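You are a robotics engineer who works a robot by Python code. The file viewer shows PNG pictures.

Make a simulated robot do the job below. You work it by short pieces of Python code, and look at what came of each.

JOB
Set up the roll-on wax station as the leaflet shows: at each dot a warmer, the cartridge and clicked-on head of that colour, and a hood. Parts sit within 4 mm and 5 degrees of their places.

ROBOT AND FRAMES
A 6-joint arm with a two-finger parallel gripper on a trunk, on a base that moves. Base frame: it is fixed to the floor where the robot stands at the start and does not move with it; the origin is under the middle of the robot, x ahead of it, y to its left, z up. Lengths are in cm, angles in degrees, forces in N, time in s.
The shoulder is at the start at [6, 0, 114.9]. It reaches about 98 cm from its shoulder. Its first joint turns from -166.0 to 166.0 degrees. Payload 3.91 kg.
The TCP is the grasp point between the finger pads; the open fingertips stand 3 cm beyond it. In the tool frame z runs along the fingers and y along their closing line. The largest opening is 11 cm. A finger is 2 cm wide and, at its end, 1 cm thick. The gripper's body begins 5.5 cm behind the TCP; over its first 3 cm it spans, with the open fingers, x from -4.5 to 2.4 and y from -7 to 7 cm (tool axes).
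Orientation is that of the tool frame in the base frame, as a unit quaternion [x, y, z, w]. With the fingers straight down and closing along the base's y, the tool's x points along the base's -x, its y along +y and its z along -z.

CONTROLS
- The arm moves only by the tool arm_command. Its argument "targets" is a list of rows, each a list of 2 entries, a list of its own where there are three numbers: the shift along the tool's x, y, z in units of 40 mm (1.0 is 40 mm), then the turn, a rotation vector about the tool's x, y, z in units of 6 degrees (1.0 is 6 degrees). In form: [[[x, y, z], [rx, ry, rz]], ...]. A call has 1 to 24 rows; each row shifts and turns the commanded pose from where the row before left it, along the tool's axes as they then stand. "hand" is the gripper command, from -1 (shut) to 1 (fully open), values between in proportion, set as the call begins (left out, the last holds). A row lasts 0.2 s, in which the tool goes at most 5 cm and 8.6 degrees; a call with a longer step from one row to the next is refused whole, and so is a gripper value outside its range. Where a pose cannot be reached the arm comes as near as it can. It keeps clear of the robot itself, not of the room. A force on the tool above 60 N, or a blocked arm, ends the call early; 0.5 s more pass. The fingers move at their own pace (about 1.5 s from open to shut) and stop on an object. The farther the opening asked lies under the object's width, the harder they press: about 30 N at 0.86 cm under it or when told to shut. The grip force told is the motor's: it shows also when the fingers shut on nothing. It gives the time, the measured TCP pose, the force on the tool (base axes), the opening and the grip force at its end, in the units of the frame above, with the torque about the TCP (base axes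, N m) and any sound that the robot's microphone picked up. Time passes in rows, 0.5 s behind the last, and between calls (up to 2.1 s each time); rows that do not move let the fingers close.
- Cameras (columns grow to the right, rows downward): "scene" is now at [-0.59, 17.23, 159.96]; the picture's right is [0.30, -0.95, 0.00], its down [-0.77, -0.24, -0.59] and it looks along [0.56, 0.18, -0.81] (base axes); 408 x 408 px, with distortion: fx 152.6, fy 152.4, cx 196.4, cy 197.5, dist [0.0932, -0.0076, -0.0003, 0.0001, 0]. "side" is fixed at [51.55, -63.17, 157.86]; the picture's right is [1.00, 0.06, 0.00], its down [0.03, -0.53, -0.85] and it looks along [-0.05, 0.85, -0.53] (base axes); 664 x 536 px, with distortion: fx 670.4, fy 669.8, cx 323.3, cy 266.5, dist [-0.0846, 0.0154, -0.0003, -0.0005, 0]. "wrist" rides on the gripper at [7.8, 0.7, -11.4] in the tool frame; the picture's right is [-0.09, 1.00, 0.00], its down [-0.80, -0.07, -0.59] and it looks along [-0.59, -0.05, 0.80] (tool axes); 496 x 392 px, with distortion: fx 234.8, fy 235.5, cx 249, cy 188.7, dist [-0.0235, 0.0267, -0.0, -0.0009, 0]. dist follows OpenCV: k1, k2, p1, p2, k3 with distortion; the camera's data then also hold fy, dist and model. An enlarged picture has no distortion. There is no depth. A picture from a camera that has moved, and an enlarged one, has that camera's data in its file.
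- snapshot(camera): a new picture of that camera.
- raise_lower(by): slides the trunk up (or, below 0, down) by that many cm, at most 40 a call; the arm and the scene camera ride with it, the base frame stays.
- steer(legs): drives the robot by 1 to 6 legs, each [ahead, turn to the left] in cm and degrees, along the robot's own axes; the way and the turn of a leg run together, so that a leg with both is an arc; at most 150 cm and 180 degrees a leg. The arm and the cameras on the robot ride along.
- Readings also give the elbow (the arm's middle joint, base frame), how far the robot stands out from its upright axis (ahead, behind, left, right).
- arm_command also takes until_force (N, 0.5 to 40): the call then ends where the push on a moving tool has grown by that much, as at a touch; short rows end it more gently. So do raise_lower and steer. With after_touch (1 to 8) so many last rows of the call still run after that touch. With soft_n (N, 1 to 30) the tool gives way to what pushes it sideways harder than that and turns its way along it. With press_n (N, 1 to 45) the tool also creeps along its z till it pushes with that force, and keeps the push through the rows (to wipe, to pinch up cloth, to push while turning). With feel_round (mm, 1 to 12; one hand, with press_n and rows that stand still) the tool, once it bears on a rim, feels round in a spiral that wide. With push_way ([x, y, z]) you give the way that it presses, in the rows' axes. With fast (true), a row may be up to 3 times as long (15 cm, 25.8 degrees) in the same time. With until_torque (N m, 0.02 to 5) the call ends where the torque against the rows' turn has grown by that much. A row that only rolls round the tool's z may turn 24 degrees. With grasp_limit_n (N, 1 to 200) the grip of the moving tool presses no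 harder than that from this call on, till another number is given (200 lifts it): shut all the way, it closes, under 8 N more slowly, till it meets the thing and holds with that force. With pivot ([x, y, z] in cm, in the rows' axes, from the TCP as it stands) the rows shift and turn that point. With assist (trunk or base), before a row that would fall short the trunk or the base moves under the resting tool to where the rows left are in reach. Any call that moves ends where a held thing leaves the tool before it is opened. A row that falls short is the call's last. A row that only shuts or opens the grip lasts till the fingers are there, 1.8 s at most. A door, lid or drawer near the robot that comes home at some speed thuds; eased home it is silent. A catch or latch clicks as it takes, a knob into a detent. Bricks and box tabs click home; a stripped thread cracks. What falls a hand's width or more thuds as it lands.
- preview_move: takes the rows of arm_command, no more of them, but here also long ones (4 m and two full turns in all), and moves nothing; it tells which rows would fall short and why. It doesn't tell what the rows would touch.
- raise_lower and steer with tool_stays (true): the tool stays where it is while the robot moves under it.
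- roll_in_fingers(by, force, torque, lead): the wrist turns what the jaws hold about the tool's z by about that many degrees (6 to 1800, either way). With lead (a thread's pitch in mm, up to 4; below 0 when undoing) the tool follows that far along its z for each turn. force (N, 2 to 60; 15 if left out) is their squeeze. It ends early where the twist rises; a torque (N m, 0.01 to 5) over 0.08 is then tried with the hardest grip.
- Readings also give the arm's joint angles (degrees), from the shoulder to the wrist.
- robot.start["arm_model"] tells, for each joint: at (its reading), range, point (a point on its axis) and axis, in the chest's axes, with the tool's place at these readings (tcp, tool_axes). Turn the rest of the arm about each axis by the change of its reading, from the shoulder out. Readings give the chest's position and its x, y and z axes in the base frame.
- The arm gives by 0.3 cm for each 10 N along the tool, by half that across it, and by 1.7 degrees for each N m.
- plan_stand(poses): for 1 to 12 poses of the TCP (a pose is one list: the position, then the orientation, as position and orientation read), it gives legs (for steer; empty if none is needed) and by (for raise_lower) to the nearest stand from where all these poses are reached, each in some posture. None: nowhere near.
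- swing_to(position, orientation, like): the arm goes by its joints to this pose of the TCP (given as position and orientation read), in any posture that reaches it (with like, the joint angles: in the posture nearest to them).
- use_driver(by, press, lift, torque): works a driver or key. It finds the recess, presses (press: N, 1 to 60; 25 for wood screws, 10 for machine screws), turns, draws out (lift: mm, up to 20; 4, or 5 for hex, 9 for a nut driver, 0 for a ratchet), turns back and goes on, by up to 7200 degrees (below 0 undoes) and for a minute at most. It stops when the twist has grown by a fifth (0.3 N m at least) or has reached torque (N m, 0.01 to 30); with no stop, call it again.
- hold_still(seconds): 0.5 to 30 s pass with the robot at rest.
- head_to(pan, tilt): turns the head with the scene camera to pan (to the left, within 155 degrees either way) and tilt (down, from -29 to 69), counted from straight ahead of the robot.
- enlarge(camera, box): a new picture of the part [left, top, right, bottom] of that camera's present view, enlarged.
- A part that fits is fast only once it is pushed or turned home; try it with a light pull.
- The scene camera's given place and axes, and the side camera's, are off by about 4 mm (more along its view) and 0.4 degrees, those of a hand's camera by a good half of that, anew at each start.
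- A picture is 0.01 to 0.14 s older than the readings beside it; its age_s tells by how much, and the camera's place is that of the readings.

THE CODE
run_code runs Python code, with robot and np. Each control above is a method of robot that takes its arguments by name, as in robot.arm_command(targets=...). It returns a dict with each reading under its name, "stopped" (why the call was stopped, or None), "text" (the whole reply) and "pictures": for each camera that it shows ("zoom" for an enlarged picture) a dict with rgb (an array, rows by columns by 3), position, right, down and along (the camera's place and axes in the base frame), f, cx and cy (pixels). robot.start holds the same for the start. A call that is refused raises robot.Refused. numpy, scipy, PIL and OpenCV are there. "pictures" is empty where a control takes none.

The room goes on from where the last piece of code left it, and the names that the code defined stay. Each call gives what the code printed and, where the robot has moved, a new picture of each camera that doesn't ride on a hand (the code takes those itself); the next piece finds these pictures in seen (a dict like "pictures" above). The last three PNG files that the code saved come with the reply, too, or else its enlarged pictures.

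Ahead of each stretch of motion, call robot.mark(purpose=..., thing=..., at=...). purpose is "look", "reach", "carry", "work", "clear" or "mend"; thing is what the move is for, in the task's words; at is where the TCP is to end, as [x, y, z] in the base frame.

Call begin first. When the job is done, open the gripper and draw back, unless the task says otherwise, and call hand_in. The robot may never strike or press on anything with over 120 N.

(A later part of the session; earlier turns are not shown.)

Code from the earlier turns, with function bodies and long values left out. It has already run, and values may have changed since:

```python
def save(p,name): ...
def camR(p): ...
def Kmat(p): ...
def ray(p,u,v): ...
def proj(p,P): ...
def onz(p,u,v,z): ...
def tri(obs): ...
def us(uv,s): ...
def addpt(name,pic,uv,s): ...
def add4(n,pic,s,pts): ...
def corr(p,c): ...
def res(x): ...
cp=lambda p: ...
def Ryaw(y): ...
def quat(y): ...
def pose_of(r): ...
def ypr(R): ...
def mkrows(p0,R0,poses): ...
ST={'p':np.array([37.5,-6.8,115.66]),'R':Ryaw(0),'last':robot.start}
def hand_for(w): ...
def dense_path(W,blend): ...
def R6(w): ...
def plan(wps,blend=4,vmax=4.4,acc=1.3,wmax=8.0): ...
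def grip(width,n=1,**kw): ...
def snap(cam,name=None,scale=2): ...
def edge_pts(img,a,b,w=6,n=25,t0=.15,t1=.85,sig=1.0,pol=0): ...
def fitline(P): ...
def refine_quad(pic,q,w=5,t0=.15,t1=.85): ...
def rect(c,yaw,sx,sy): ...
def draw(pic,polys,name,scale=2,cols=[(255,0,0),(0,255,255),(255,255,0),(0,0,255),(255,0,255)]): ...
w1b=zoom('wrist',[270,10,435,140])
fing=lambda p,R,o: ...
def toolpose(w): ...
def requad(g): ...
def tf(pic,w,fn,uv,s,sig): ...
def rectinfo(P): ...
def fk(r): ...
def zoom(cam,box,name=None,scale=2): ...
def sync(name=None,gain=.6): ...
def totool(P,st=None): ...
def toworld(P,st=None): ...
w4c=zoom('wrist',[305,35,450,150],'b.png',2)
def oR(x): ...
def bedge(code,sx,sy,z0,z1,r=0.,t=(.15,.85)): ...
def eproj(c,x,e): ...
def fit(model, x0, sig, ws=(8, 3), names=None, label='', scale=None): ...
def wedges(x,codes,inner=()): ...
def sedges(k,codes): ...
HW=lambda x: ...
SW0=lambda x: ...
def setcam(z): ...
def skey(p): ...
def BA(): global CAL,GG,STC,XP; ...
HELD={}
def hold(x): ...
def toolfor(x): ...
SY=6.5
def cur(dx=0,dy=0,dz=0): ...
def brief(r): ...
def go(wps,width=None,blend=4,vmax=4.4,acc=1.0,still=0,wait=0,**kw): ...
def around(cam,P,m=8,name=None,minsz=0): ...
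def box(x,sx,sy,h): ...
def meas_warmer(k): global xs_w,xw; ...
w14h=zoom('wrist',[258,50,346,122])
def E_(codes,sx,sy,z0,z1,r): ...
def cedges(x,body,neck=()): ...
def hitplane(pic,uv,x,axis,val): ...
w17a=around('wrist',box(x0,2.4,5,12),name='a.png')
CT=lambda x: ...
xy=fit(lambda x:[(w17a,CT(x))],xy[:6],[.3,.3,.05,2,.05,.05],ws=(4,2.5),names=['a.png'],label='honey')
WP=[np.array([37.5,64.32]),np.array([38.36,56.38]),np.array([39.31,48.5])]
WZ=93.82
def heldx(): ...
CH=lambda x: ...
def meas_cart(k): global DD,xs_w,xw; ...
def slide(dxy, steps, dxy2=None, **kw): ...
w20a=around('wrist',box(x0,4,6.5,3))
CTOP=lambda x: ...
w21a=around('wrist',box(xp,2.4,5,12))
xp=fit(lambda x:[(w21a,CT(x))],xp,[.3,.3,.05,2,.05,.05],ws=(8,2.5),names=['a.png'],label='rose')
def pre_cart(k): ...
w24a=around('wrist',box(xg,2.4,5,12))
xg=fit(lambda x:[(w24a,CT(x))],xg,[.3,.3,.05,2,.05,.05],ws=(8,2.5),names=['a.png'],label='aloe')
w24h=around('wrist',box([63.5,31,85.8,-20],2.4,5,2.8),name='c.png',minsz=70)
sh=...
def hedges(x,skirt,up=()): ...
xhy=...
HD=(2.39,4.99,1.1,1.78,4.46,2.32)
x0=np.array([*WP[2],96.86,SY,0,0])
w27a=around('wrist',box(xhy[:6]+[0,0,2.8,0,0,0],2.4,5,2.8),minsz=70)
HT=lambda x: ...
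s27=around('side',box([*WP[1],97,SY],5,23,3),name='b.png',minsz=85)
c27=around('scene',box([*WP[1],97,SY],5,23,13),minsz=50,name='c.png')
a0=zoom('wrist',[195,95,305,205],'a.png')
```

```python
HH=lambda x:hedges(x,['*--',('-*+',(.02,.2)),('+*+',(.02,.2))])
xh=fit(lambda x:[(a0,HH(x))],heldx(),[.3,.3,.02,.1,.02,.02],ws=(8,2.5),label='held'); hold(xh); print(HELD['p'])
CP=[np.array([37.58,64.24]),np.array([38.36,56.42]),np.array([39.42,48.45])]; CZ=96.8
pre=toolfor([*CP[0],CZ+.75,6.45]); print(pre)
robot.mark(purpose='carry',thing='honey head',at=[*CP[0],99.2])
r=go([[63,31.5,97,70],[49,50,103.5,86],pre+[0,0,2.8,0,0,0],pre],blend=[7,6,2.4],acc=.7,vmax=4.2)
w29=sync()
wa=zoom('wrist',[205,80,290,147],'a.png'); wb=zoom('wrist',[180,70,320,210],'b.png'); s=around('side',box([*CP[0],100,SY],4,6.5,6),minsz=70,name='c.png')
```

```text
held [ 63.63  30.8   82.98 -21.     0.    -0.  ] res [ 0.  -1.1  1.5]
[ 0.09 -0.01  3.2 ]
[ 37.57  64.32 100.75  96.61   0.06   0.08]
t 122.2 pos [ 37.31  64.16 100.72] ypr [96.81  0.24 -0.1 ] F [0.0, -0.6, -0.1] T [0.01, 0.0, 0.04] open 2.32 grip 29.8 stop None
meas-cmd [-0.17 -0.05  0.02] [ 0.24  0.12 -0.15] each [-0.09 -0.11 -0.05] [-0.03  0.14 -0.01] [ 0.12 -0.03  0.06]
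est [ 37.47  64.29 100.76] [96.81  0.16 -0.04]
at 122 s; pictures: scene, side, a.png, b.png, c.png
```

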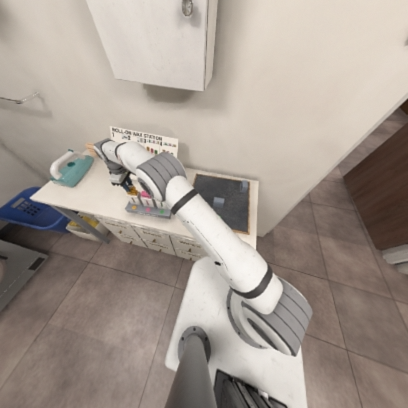

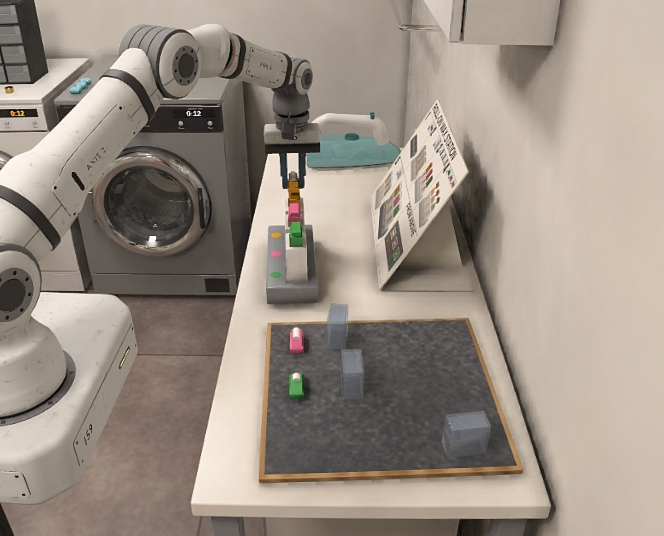

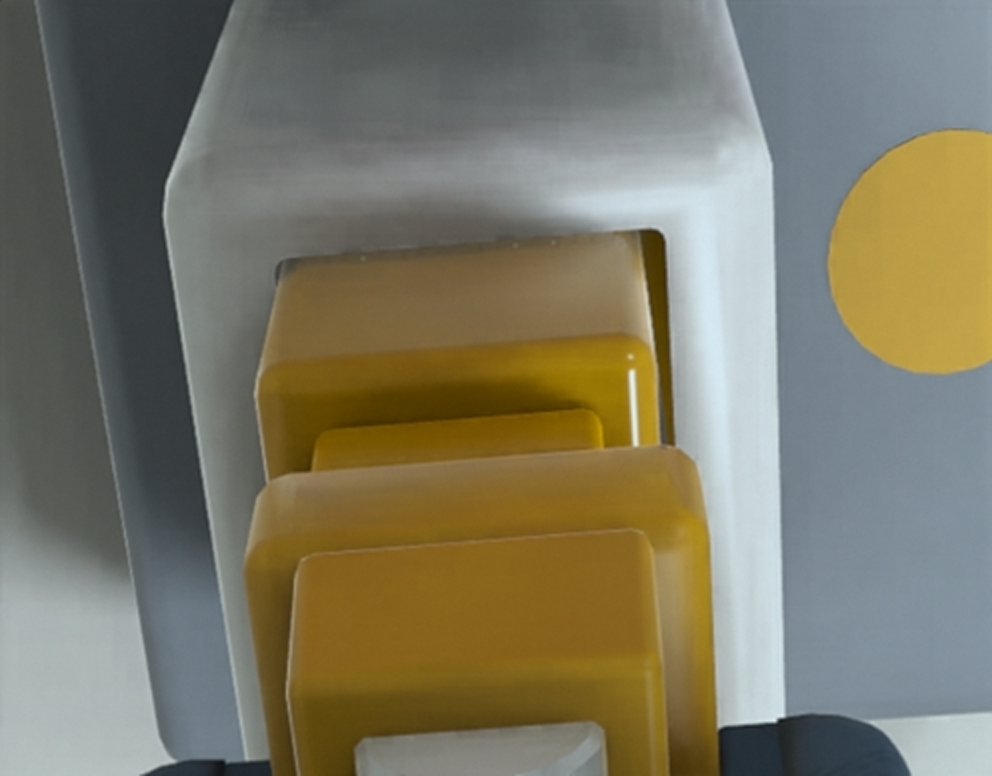

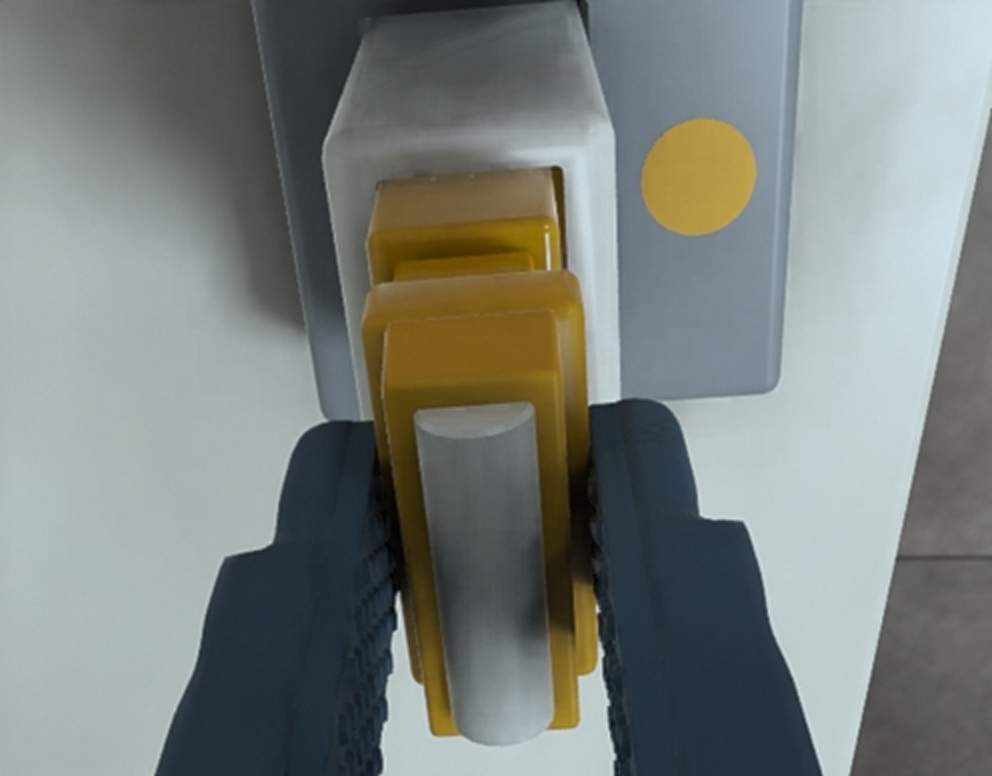

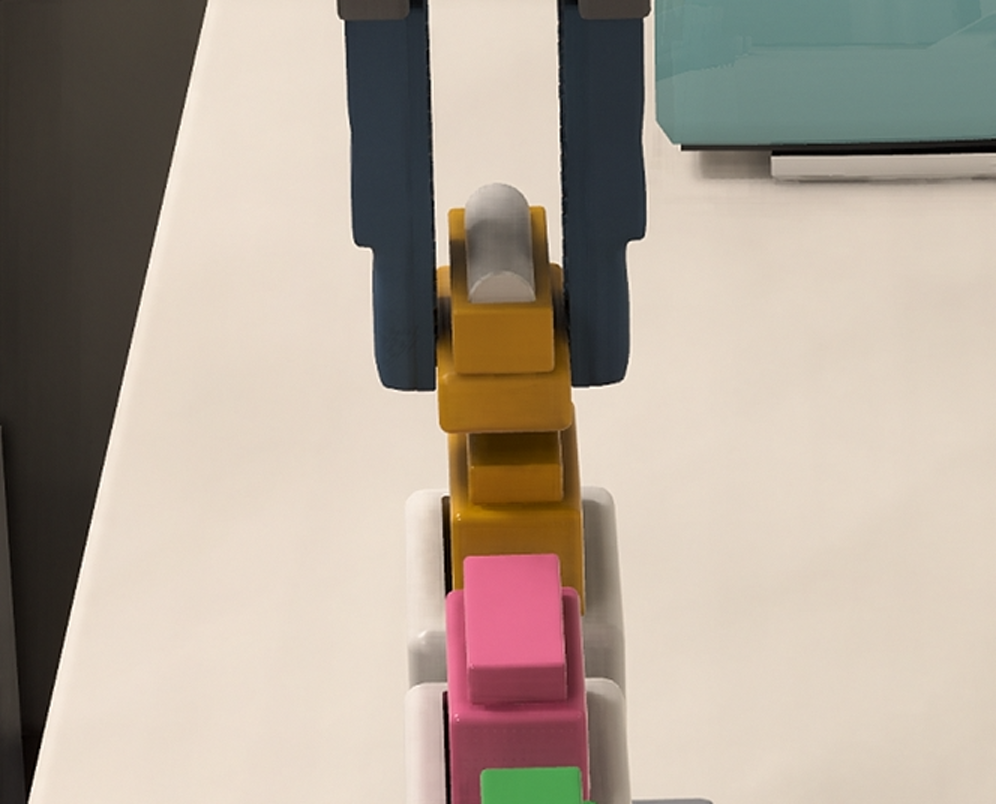

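```python
print('neck base near',hitplane(w17a,us((498,329),2),xy,2,-.8),hitplane(w24a,us((498,329),2),xg,2,-.8),hitplane(w21a,us((503,335),2),xp,2,-.8))
print('shoulder far',hitplane(w17a,us((612,677),2),xy,2,-.86),hitplane(w24a,us((610,677),2),xg,2,-.86),hitplane(w21a,us((613,682),2),xp,2,-.86))
print('neck far',hitplane(w17a,us((530,698),2),xy,2,-.02),hitplane(w24a,us((530,697),2),xg,2,-.02),hitplane(w21a,us((530,702),2),xp,2,-.02))
xc0=np.array([*CP[0],CZ,6.45,0,0])
print('w20a',hitplane(w20a,us((496,234),2),xc0,2,-.8),hitplane(w20a,us((530,625),2),xc0,2,-.02),hitplane(w20a,us((615,605),2),xc0,2,-.86))
xh=fit(lambda x:[(wb,HH(x)),(wa,hedges(x,['*--',('-*+',(.02,.2)),('+*+',(.02,.2))]))],heldx(),[.3,.3,.01,.1,.02,.02],ws=(3,2),label='head now')
print('head: upper base near',hitplane(wa,us((474,541),2),xh,2,1.1),'skirt far',hitplane(wb,us((585,674),2),xh,2,1.04))
print('neck base now',hitplane(wa,us((459,419),2),xc0,2,-.8))
xm=fit(lambda x:[(wa,wedges(x,[('-*+',(.03,.6)),('+*+',(.03,.6))],['*-+']))],[*WP[0],WZ,SY,0,0],[.3,.3,.2,.3,.02,.02],ws=(8,2.5),label='warmer')
print('head centre in cartridge frame',oR(xc0).T@(xh[:3]-xc0[:3]))
print('side: head bottom',hitplane(s,us((505,431),1.5),xc0,1,-2.44),'neck top',hitplane(s,us((515,466),1.5),xc0,1,-2.16),'neck base',hitplane(s,us((516,502),1.5),xc0,1,-2.16))
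```

```text
neck base near [-0.01 -2.09 -0.8 ] [-0.02 -2.09 -0.8 ] [-0.02 -2.09 -0.8 ]
shoulder far [-1.04  2.46 -0.86] [-0.99  2.48 -0.86] [-1.07  2.48 -0.86]
neck far [-0.03  2.14 -0.02] [-0.    2.14 -0.02] [-0.04  2.15 -0.02]
w20a [ 0.01 -2.13 -0.8 ] [-0.02  2.11 -0.02] [-1.    2.43 -0.86]
head now [37.48 64.2  97.57  6.65  0.1  -0.12] res [ 0.5 -0.6  0.6 -0.2 -2.3  1.2]
head: upper base near [-0.01 -2.4   1.1 ] skirt far [-1.04  2.51  1.04]
neck base now [ 0.03 -2.13 -0.8 ]
warmer [37.54 64.29 93.85  6.55 -0.    0.  ] res [ 0.  0. -0.]
head centre in cartridge frame [-0.11 -0.03  0.77]
side: head bottom [-0.09 -2.44  0.81] neck top [ 0.08 -2.16 -0.03] neck base [ 0.08 -2.16 -0.76]
at 122 s; pictures: none, as the robot has not moved
```

```python
hold(xh)
r=slide([.11,.0],[.15,.25,.18])
def meas_head(k,c):
    global wa,wb,s,xh,xm,xk
    sync(gain=.5)
    wa=zoom('wrist',[205,80,290,147]); wb=zoom('wrist',[180,70,320,210]); s=around('side',box([*CP[k],100,SY],4,6.5,6),minsz=70,name='c.png')
    xh=heldx()
    xm=fit(lambda x:[(wa,wedges(x,[('-*+',(.03,.45)),('+*+',(.03,.45))],['*-+']))],[*WP[k],WZ,SY,0,0],[.3,.3,.2,.3,.02,.02],ws=(10,2.5),label='warmer')
    xk=np.r_[xm[:3]+oR(xm)@np.r_[c,2.97],SY,0,0]
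    print('head in cartridge frame',oR(xk).T@(xh[:3]-xk[:3]),'to go',xk[:3]-xh[:3])
    cc=cp(wa); draw(wa,[eproj(cc,xk,e) for e in cedges(xk,[('--*',(.83,.97)),('+-*',(.83,.97)),('-*+',(0,.2)),('+*+',(0,.2))])+E_(['*--'],1.72,4.18,-.8,0,0)]+[eproj(cc,xh,e) for e in HH(xh)],'a.png',cols=[(255,0,0)])
cw=oR(xm).T@(xc0[:3]+oR(xc0)@[.04,-.04,0]-xm[:3]); print(cw)
meas_head(0,cw[:2])
```

```text
t 122.9 pos [ 37.49  64.4  100.1 ] ypr [96.81  0.24 -0.1 ] F [-0.1, -0.1, -0.6] T [0.01, -0.03, -0.01] open 2.32 grip 29.7 stop None
[ 0.07 -0.09  2.95]
meas-cmd [0.02 0.06 0.  ] [-0.01 -0.01 -0.04] each [-0.11  0.05 -0.09] [ 0.04  0.03 -0.05] [ 0.07 -0.08  0.14]
est [ 37.59  64.32 100.19] [96.8   0.15 -0.07]
warmer [37.49 64.32 93.75  6.54 -0.    0.  ] res [ 0. -0.  0.]
head in cartridge frame [ 0.02 -0.01  0.27] to go [-0.02  0.01 -0.27]
at 123 s; pictures: scene, side, c.png, a.png
```

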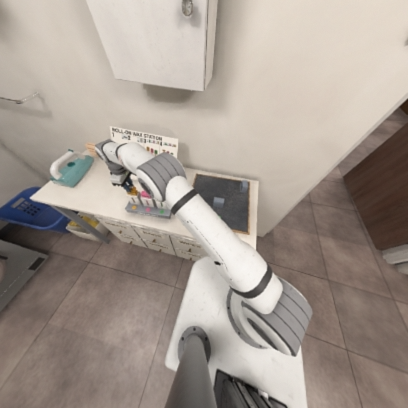

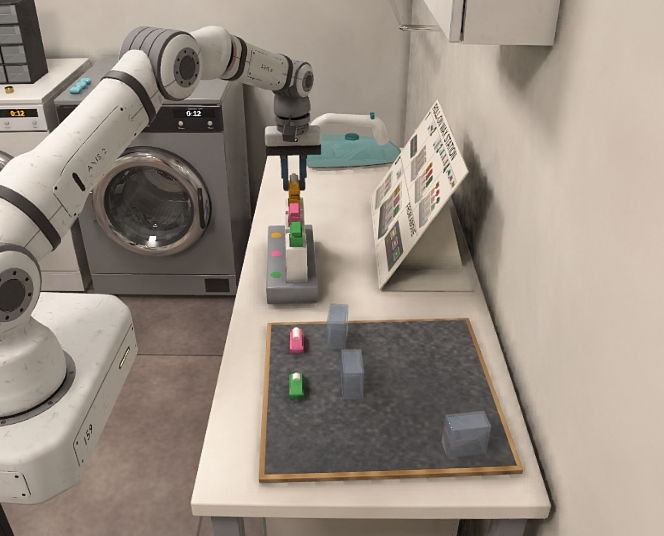

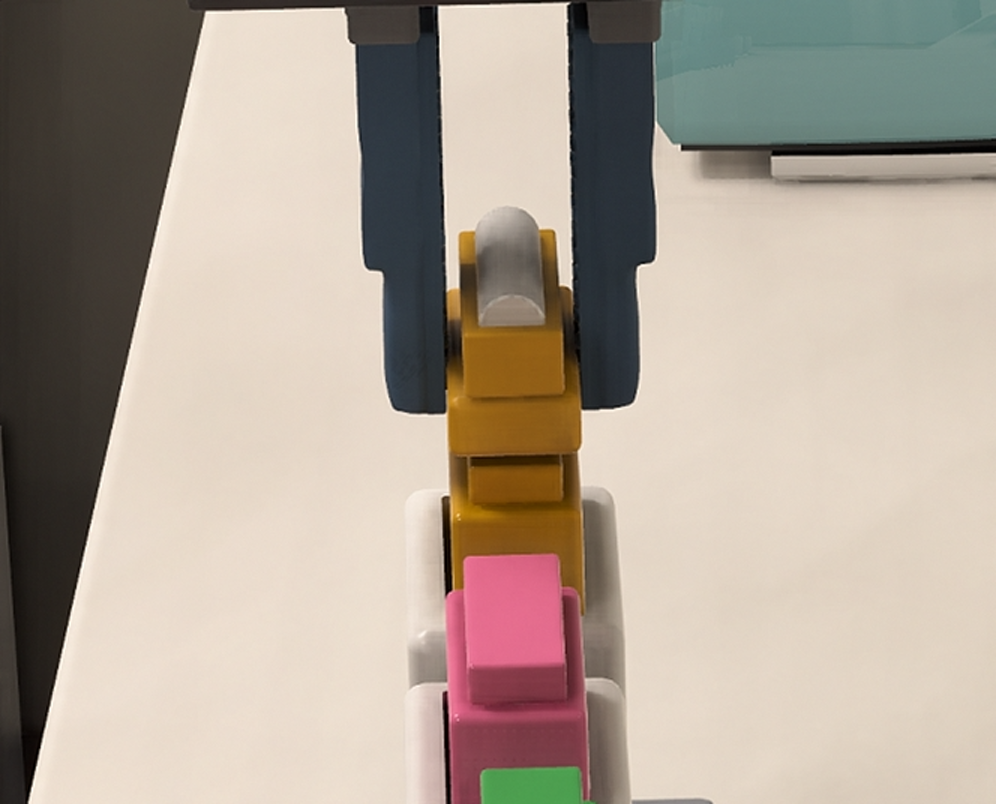

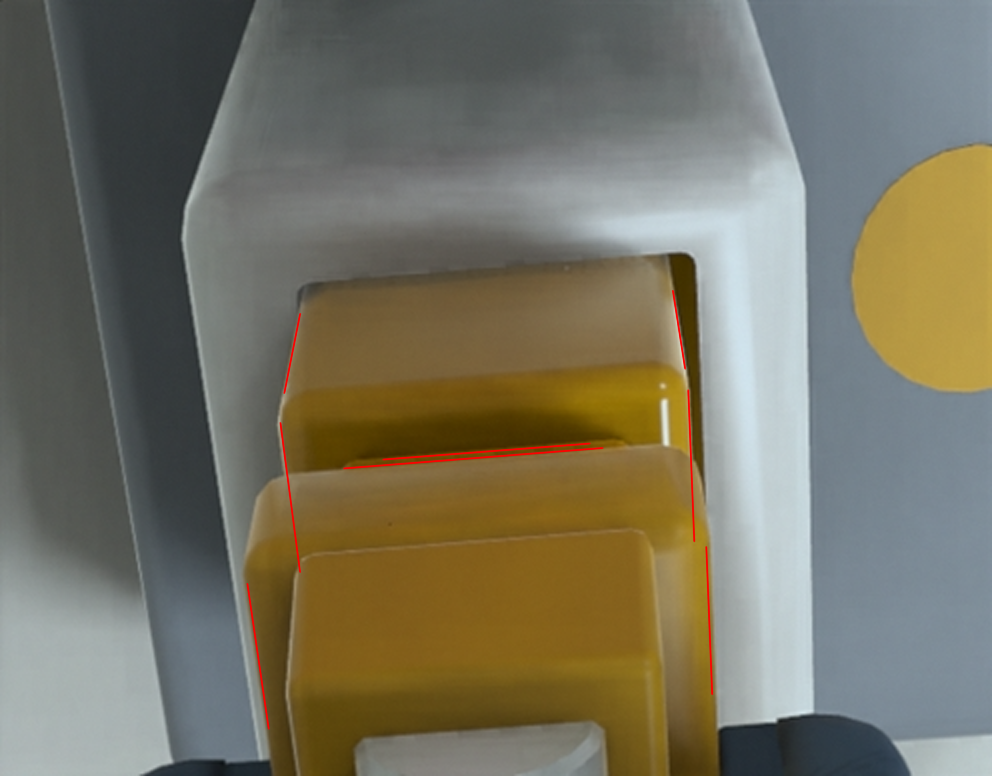

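```python
robot.mark(purpose='work',thing='honey head',at=[*CP[0],99.15])
r=slide([0,0],[.14]*13,until_force=20); print(r['text'])
wa=zoom('wrist',[205,80,290,147],'a.png'); s=around('side',box([*CP[0],100,SY],4,6.5,6),minsz=70,name='c.png')
```

```text
t 125.7 pos [37.64 64.18 99.14] ypr [96.73  0.09  0.08] F [-0.9, -1.6, 14.9] T [-0.1, 0.03, 0.01] open 2.32 grip 30.2 stop None
    {'heard': 'snap'}
clock: 125.7
position: [37.64, 64.18, 99.14]
orientation: [0.747, -0.664, -0.001, 0.0]
ft_force: [-0.9, -1.6, 14.9]
ft_torque: [-0.1, 0.03, 0.01]
opening: 2.32
finger_force: 30.2
joint angles: [-63.8, 60.0, 0.0, 54.7, 0.1, 65.3, -33.0]
elbow: [22.02, 32.88, 131.68]
joints allow a turn about the tool's z of: [200.0, -140.0]
trunk travel left (down, up): [-57.4, 3.6]
robot x, y, heading: [-0.2, -0.04, -0.1]
stands out: [43.4, 26.0, 69.6, 26.3]
chest position: [-0.12, -0.14, 114.88]
chest axes: [[1.0, 0.0, 0.0005], [0.0, 1.0, 0.0009], [-0.0005, -0.0009, 1.0]]
head pan, tilt: [17.5, 53.8]
heard: snap
at 126 s; pictures: scene, side, a.png, c.png
```

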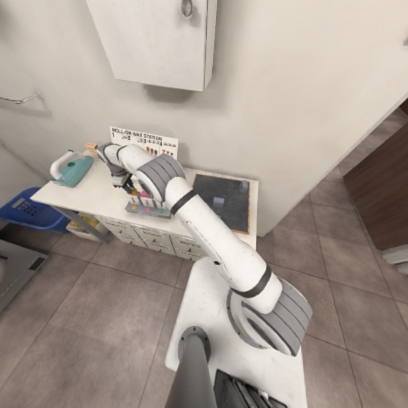

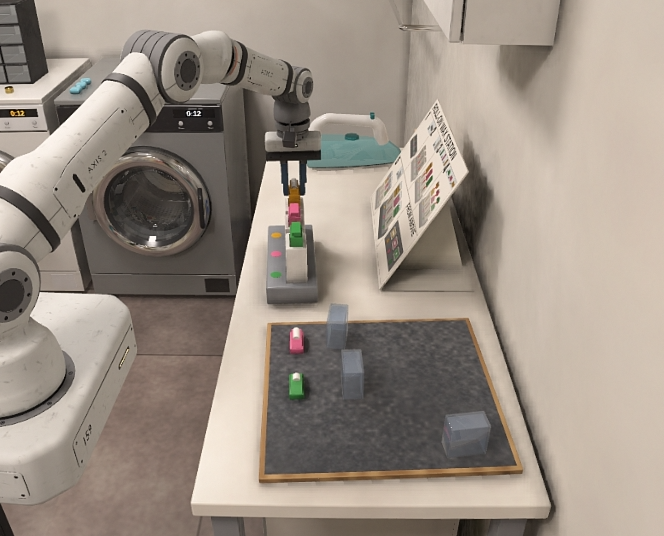

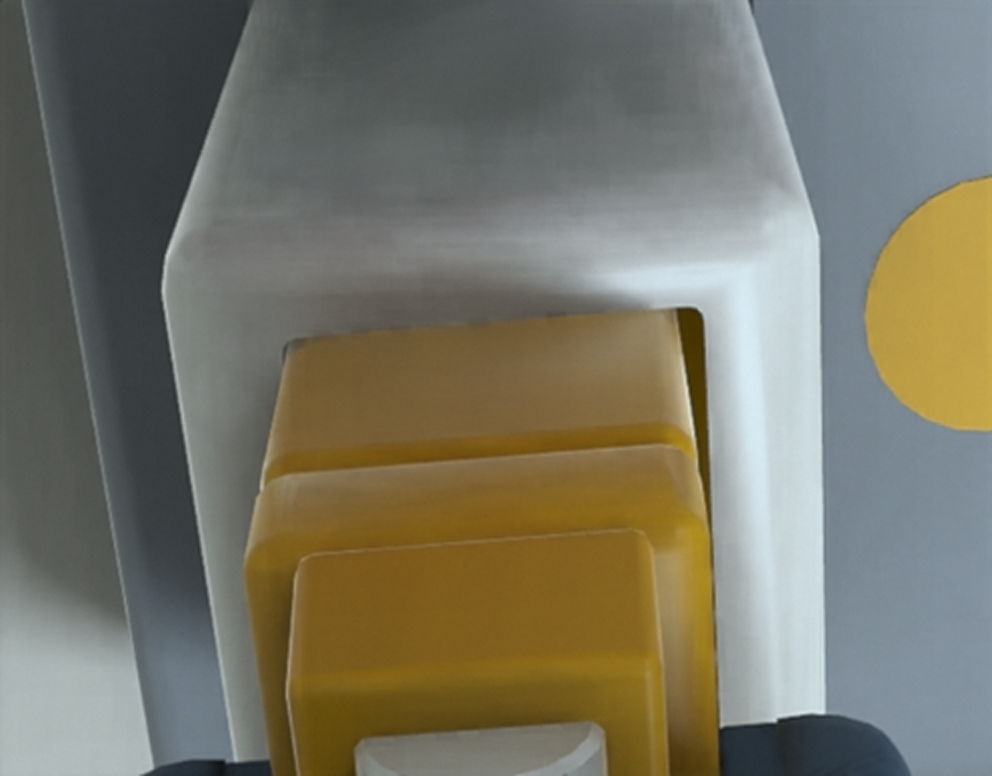

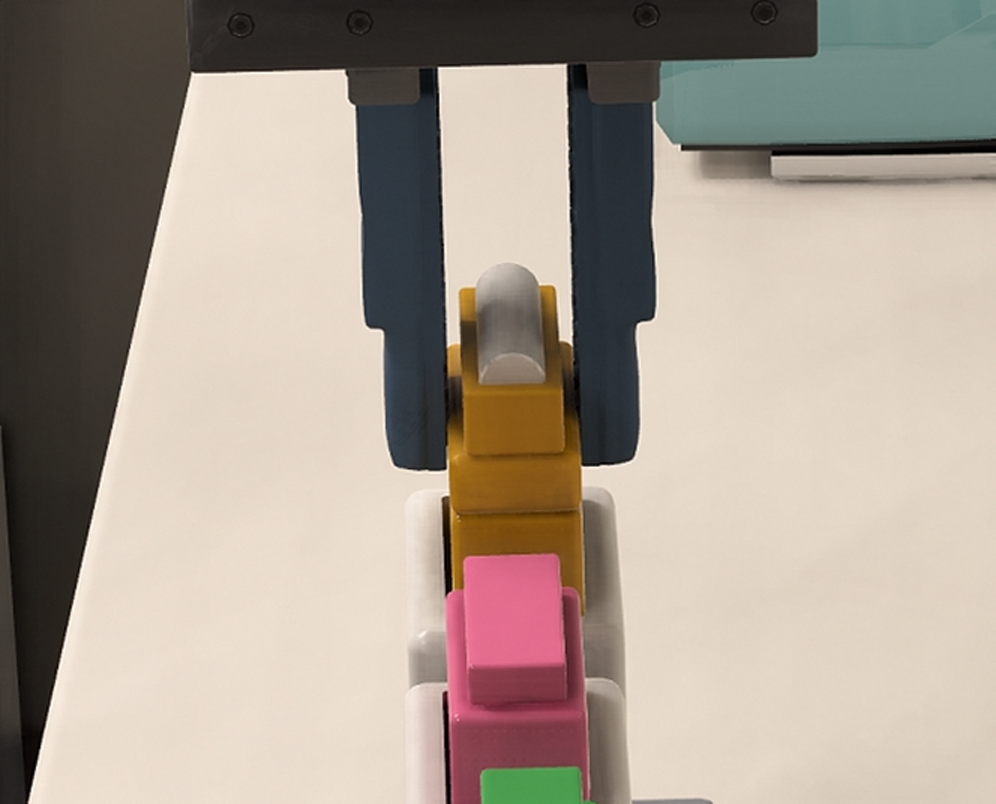

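```python
r=go([cur(dz=1.3)],vmax=.35,acc=.2,until_force=None) if False else go([cur(dz=1.3)],vmax=.35,acc=.2,still=2)
wa=zoom('wrist',[205,80,290,147],'a.png'); s=around('side',box([*CP[0],100,SY],4,6.5,6),minsz=70,name='c.png')
```

```text
t 127.7 pos [37.58 64.37 99.53] ypr [96.81  0.16 -0.01] F [-0.7, 0.0, -0.5] T [0.0, -0.03, 0.0] open 2.32 grip 29.8 stop None
    {'mean force': [-0.43, -0.24, -1.17]}
at 128 s; pictures: scene, side, a.png, c.png
```

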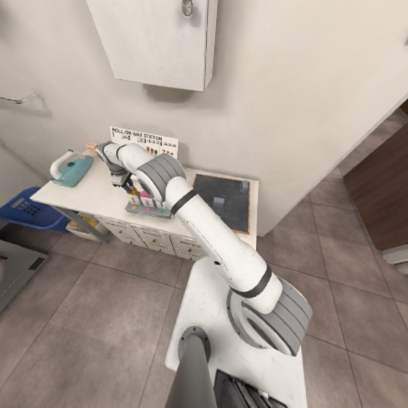

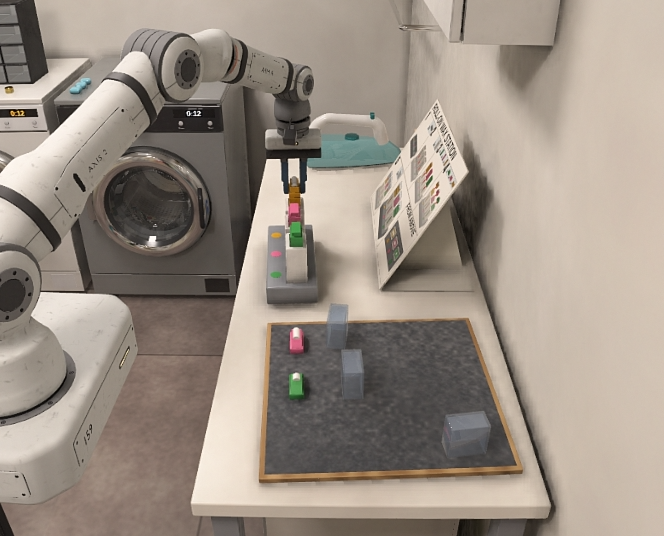

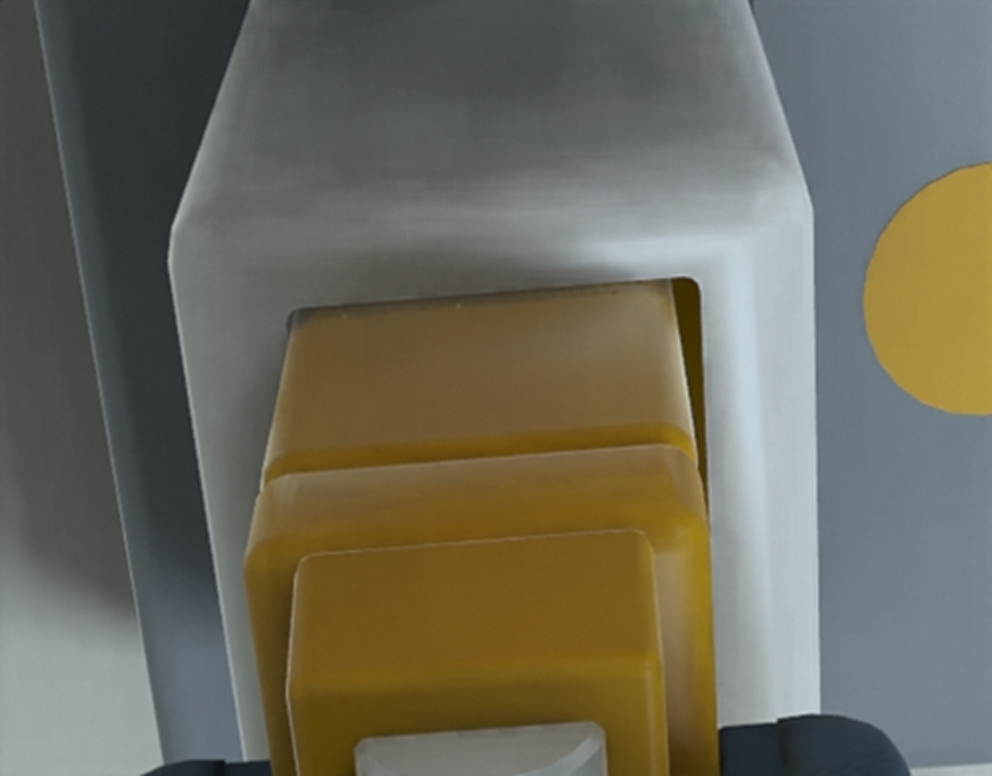

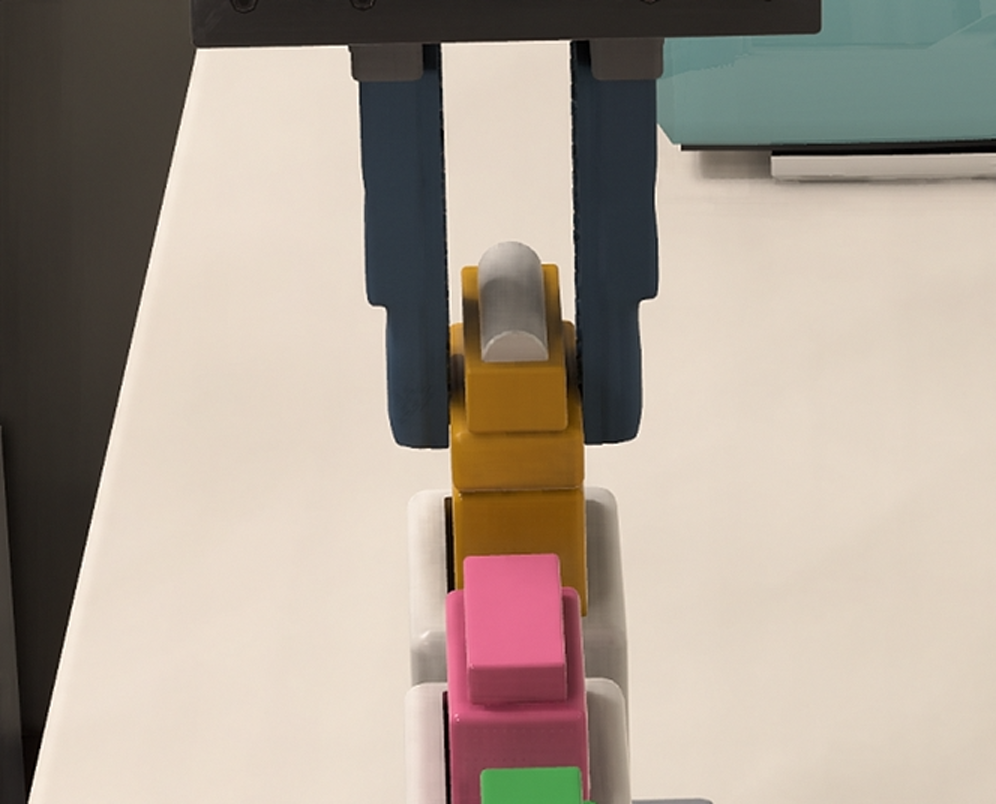

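```python
r=go([cur(-.04,0,-.55)],vmax=.25,acc=.2)
robot.mark(purpose='clear',thing='honey head',at=[*CP[0],103.3])
r=go([cur(dz=4.2)],width=4.0,wait=2,vmax=3)
w30=sync(); w30a=around('wrist',box([*CP[0],99,SY],4,6.5,5),name='b.png')
xhp=fit(lambda x:[(w4c,hedges(x,['*--','-*-'])),(sh[1],hedges(x,['*--',('--*',(0,1)),('+-*',(0,1)),'-*+','+*+']))],[41.0,30.1,82.97,5.2,0,0],[.3,.3,.02,2,.02,.02],ws=(12,5,2.5),label='rose head')
xhg=fit(lambda x:[(w4c,hedges(x,['*--','-*-'])),(w1b,hedges(x,['*--','-*-'])),(sh[2],hedges(x,['*--',('--*',(0,1)),('+-*',(0,1)),'-*+','+*+']))],[42.05,18.6,82.97,5.2,0,0],[.3,.3,.02,2,.02,.02],ws=(12,5,2.5),label='aloe head')
assert np.linalg.norm(xhp[:2]-[41,30.1])<.5
robot.mark(purpose='reach',thing='rose head',at=[*xhp[:2],86.15])
r=go([[40,40,103,95.6],[*xhp[:2],97,95.2],[*xhp[:2],89.5,95.2]],blend=[6,5])
w31=sync(); w31a=around('wrist',box(xhp+[0,0,2.8,0,0,0],2.4,5,2.8),minsz=70)
xh1=fit(lambda x:[(w31a,HT(x))],xhp,[.3,.3,.05,2,.02,.02],ws=(10,3),names=['a.png'],label='rose head')
```

```text
t 128.6 pos [37.57 64.29 99.05] ypr [96.81  0.09  0.08] F [0.4, 0.1, 2.0] T [0.02, -0.04, 0.01] open 2.32 grip 29.6 stop None
t 130.6 pos [ 37.7   64.21 103.08] ypr [96.81  0.   -0.  ] F [-0.5, -0.4, -0.3] T [-0.01, -0.01, -0.01] open 4.01 grip 0.0 stop None
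meas-cmd [ 0.08 -0.09 -0.07] [ 0.03 -0.11  0.07] each [ 0.07 -0.02 -0.17] [-0.06 -0.01  0.08] [-0.01  0.04  0.09]
est [ 37.6   64.27 103.28] [96.83  0.07 -0.01]
rose head [40.99 29.97 82.96  5.48  0.    0.  ] res [-0.5 -1.   0.5 -0.5  0.5 -0.3  1. ]
aloe head [42.04 18.47 82.96  5.88  0.   -0.  ] res [-0.8 -1.6  0.7 -1.2  0.  -0.5  0.8  0.3  1.8]
t 133.8 pos [40.89 29.86 89.46] ypr [95.27 -0.08  0.08] F [-0.3, -0.7, 0.5] T [0.01, -0.03, 0.04] open 4.01 grip 0.0 stop None
meas-cmd [-0.1  -0.02  0.  ] [ 0.08 -0.17  0.14] each [-0.   -0.08 -0.04] [-0.06  0.05 -0.  ] [0.06 0.03 0.04]
est [40.93 29.95 89.5 ] [95.27 -0.14  0.11]
rose head [41.01 30.05 83.    5.28  0.    0.  ] res [-0.  -1.   1.1]
at 134 s; pictures: scene, side, b.png, a.png
```

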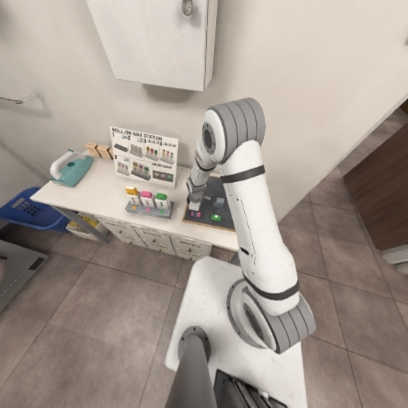

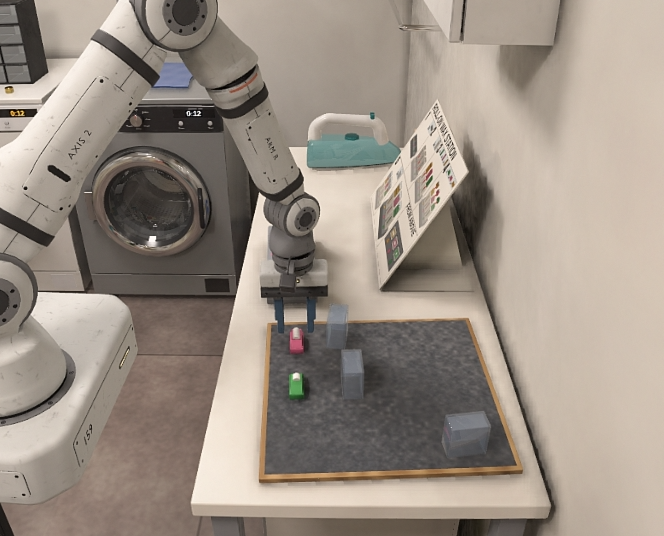

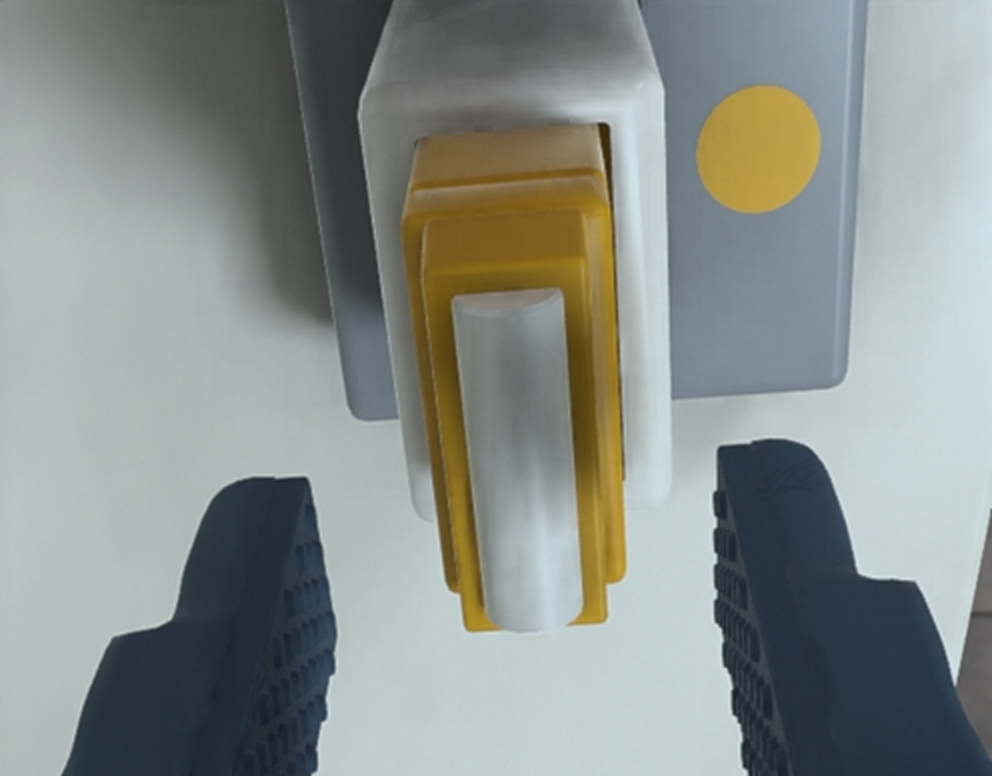

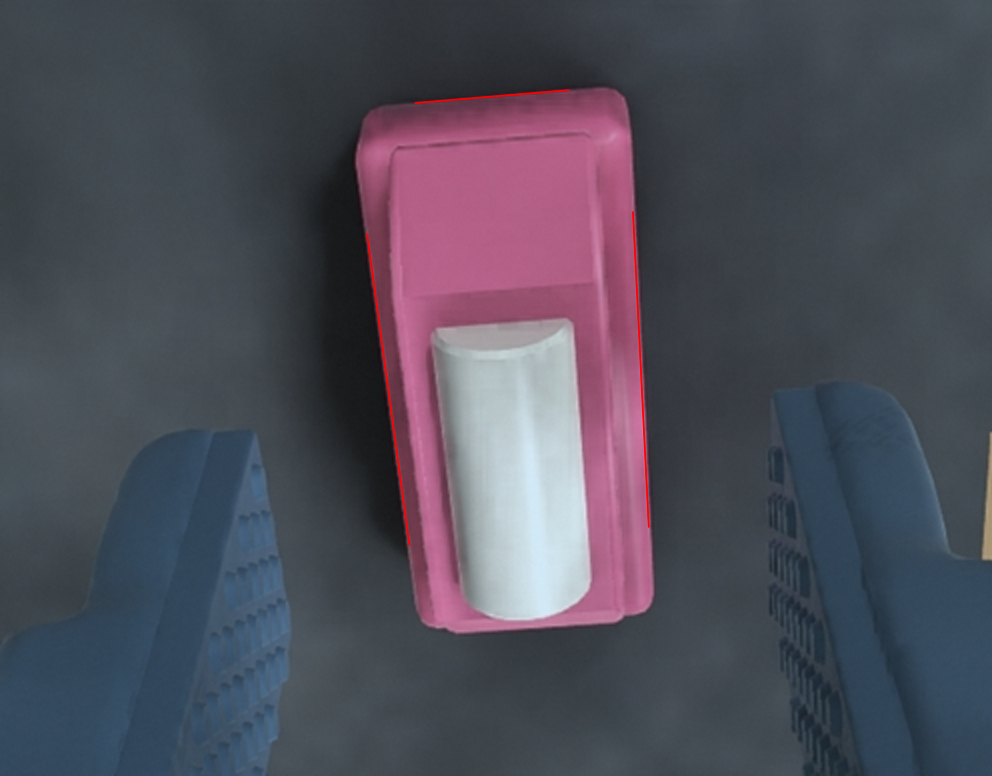

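```python
def pick_head(xh1):
    global a0
    t=ST['p'][:2]+.7*(xh1[:2]-ST['p'][:2])
    r=go([np.r_[t,88.4,ypr(ST['R'])],np.r_[t,86.2,ypr(ST['R'])]],blend=.8,vmax=1.2,acc=.5)
    sync(gain=.7); r=grip(0,n=2); assert 2.15<r['opening']<2.5
    hold(np.r_[xh1[:2],82.97,ypr(ST['R'])[0]-90.1,0,0]); a0=zoom('wrist',[195,95,305,205])
    xh=fit(lambda x:[(a0,HH(x))],heldx(),[.3,.3,.02,.1,.02,.02],ws=(12,2.5),label='held',names=['b.png']); hold(xh); print(HELD['p'])
pick_head(xh1)
pre=toolfor([*CP[1],CZ+.6,6.45]); print(pre)
robot.mark(purpose='carry',thing='rose head',at=[*CP[1],99.2])
r=go([[41,30.5,99,95.4],[39.8,41,103.3,96],pre+[0,0,2.6,0,0,0],pre],blend=[5,5,2.3],acc=.7,vmax=4)
meas_head(1,[0,0])
```

```text
t 135.3 pos [40.96 29.95 86.25] ypr [95.27 -0.08  0.08] F [0.5, 0.3, 0.1] T [0.05, -0.02, 0.03] open 4.01 grip 0.0 stop None
meas-cmd [-0.03 -0.07  0.1 ] [0.05 0.01 0.02] each [ 0.   -0.   -0.05] [ 0.01 -0.01 -0.02] [-0.01  0.02  0.06]
est [40.97 29.97 86.27] [95.31 -0.13  0.12]
t 136.2 pos [40.98 29.96 86.22] ypr [95.27 -0.08  0.08] F [0.5, -0.2, -1.0] T [-0.01, 0.02, 0.01] open 2.33 grip 30.0 stop None
    {'mean force': [-0.03, 0.07, -0.12]}
held [40.97 30.04 82.98  5.21 -0.   -0.  ] res [ 0.  -1.   1.9]
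[-0.06 -0.    3.29]
[ 38.36  56.36 100.69  96.55  -0.13   0.13]
t 139.9 pos [ 38.56  56.41 100.56] ypr [96.32  0.14 -0.33] F [0.5, 0.6, 0.1] T [0.0, -0.02, -0.01] open 2.33 grip 29.9 stop None
meas-cmd [ 0.18  0.12 -0.1 ] [-0.21  0.31 -0.49] each [ 0.02 -0.07 -0.03] [-0.02  0.01  0.  ] [-0.    0.06  0.03]
est [ 38.45  56.42 100.64] [96.4   0.09 -0.22]
warmer [38.25 56.39 93.91  6.55 -0.    0.  ] res [-0.  -0.   0.1]
head in cartridge frame [0.19 0.05 0.47] to go [-0.19 -0.07 -0.47]
at 140 s; pictures: scene, side, b.png, c.png, a.png
```

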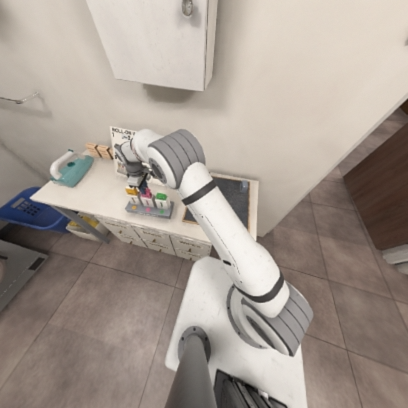

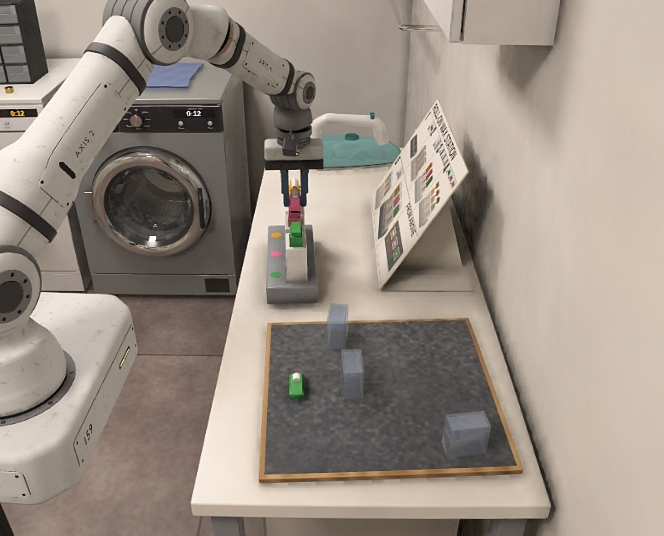

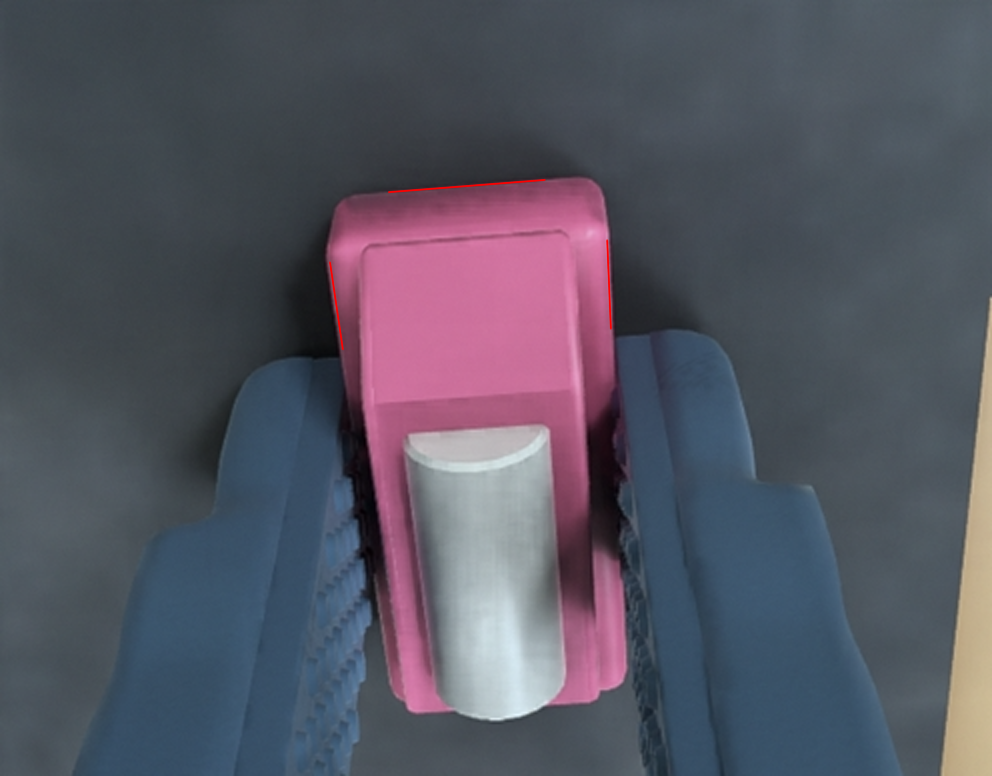

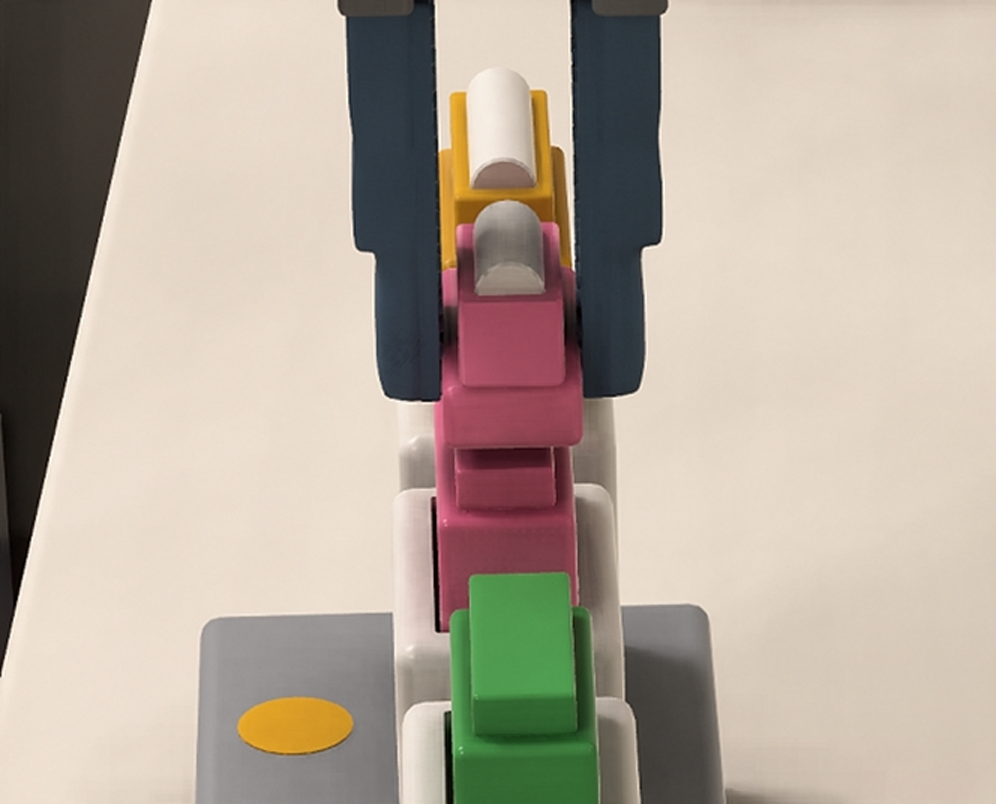

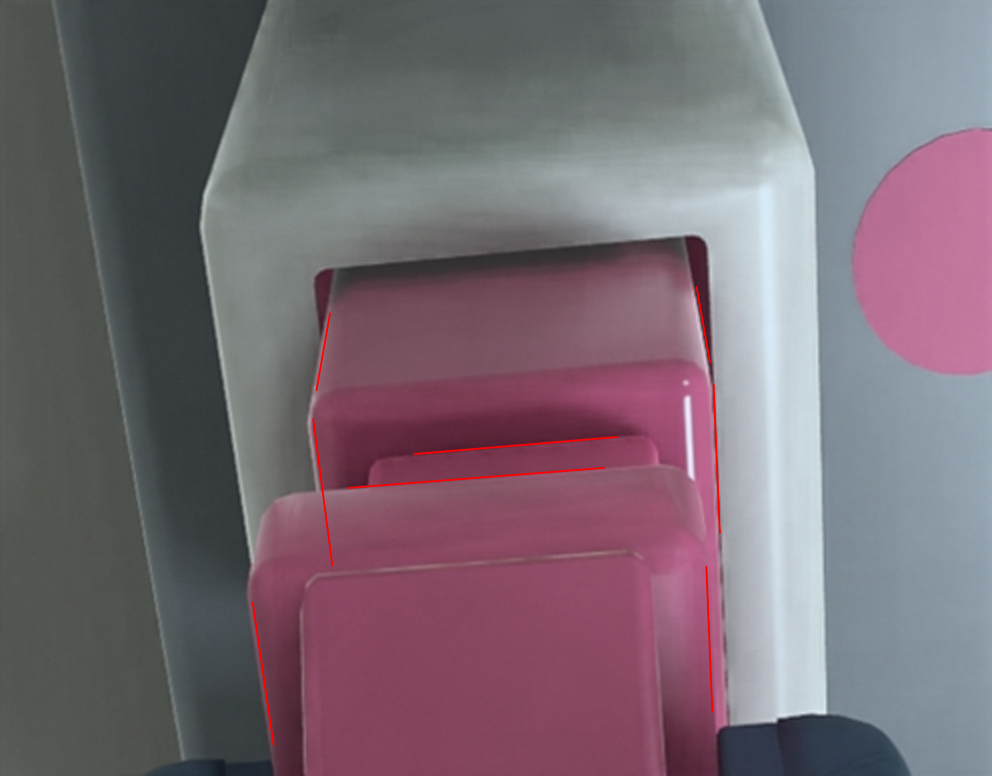

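```python
r=slide([-.13,-.04],[.12,.15,.1])
meas_head(1,[.02,0])
```

```text
t 140.9 pos [ 38.31  56.45 100.14] ypr [96.32  0.13 -0.49] F [0.6, -0.3, -0.1] T [-0.01, 0.05, -0.03] open 2.33 grip 29.9 stop None
meas-cmd [ 0.02  0.09 -0.06] [-0.08  0.08 -0.17] each [-0.03 -0.02 -0.07] [-0.01 -0.01  0.01] [0.04 0.03 0.06]
est [ 38.33  56.42 100.24] [96.34  0.14 -0.34]
warmer [38.29 56.38 93.87  6.56 -0.   -0.  ] res [-0. -0. -0.]
head in cartridge frame [0.01 0.07 0.11] to go [-0.01 -0.07 -0.11]
at 141 s; pictures: scene, side, c.png, a.png
```

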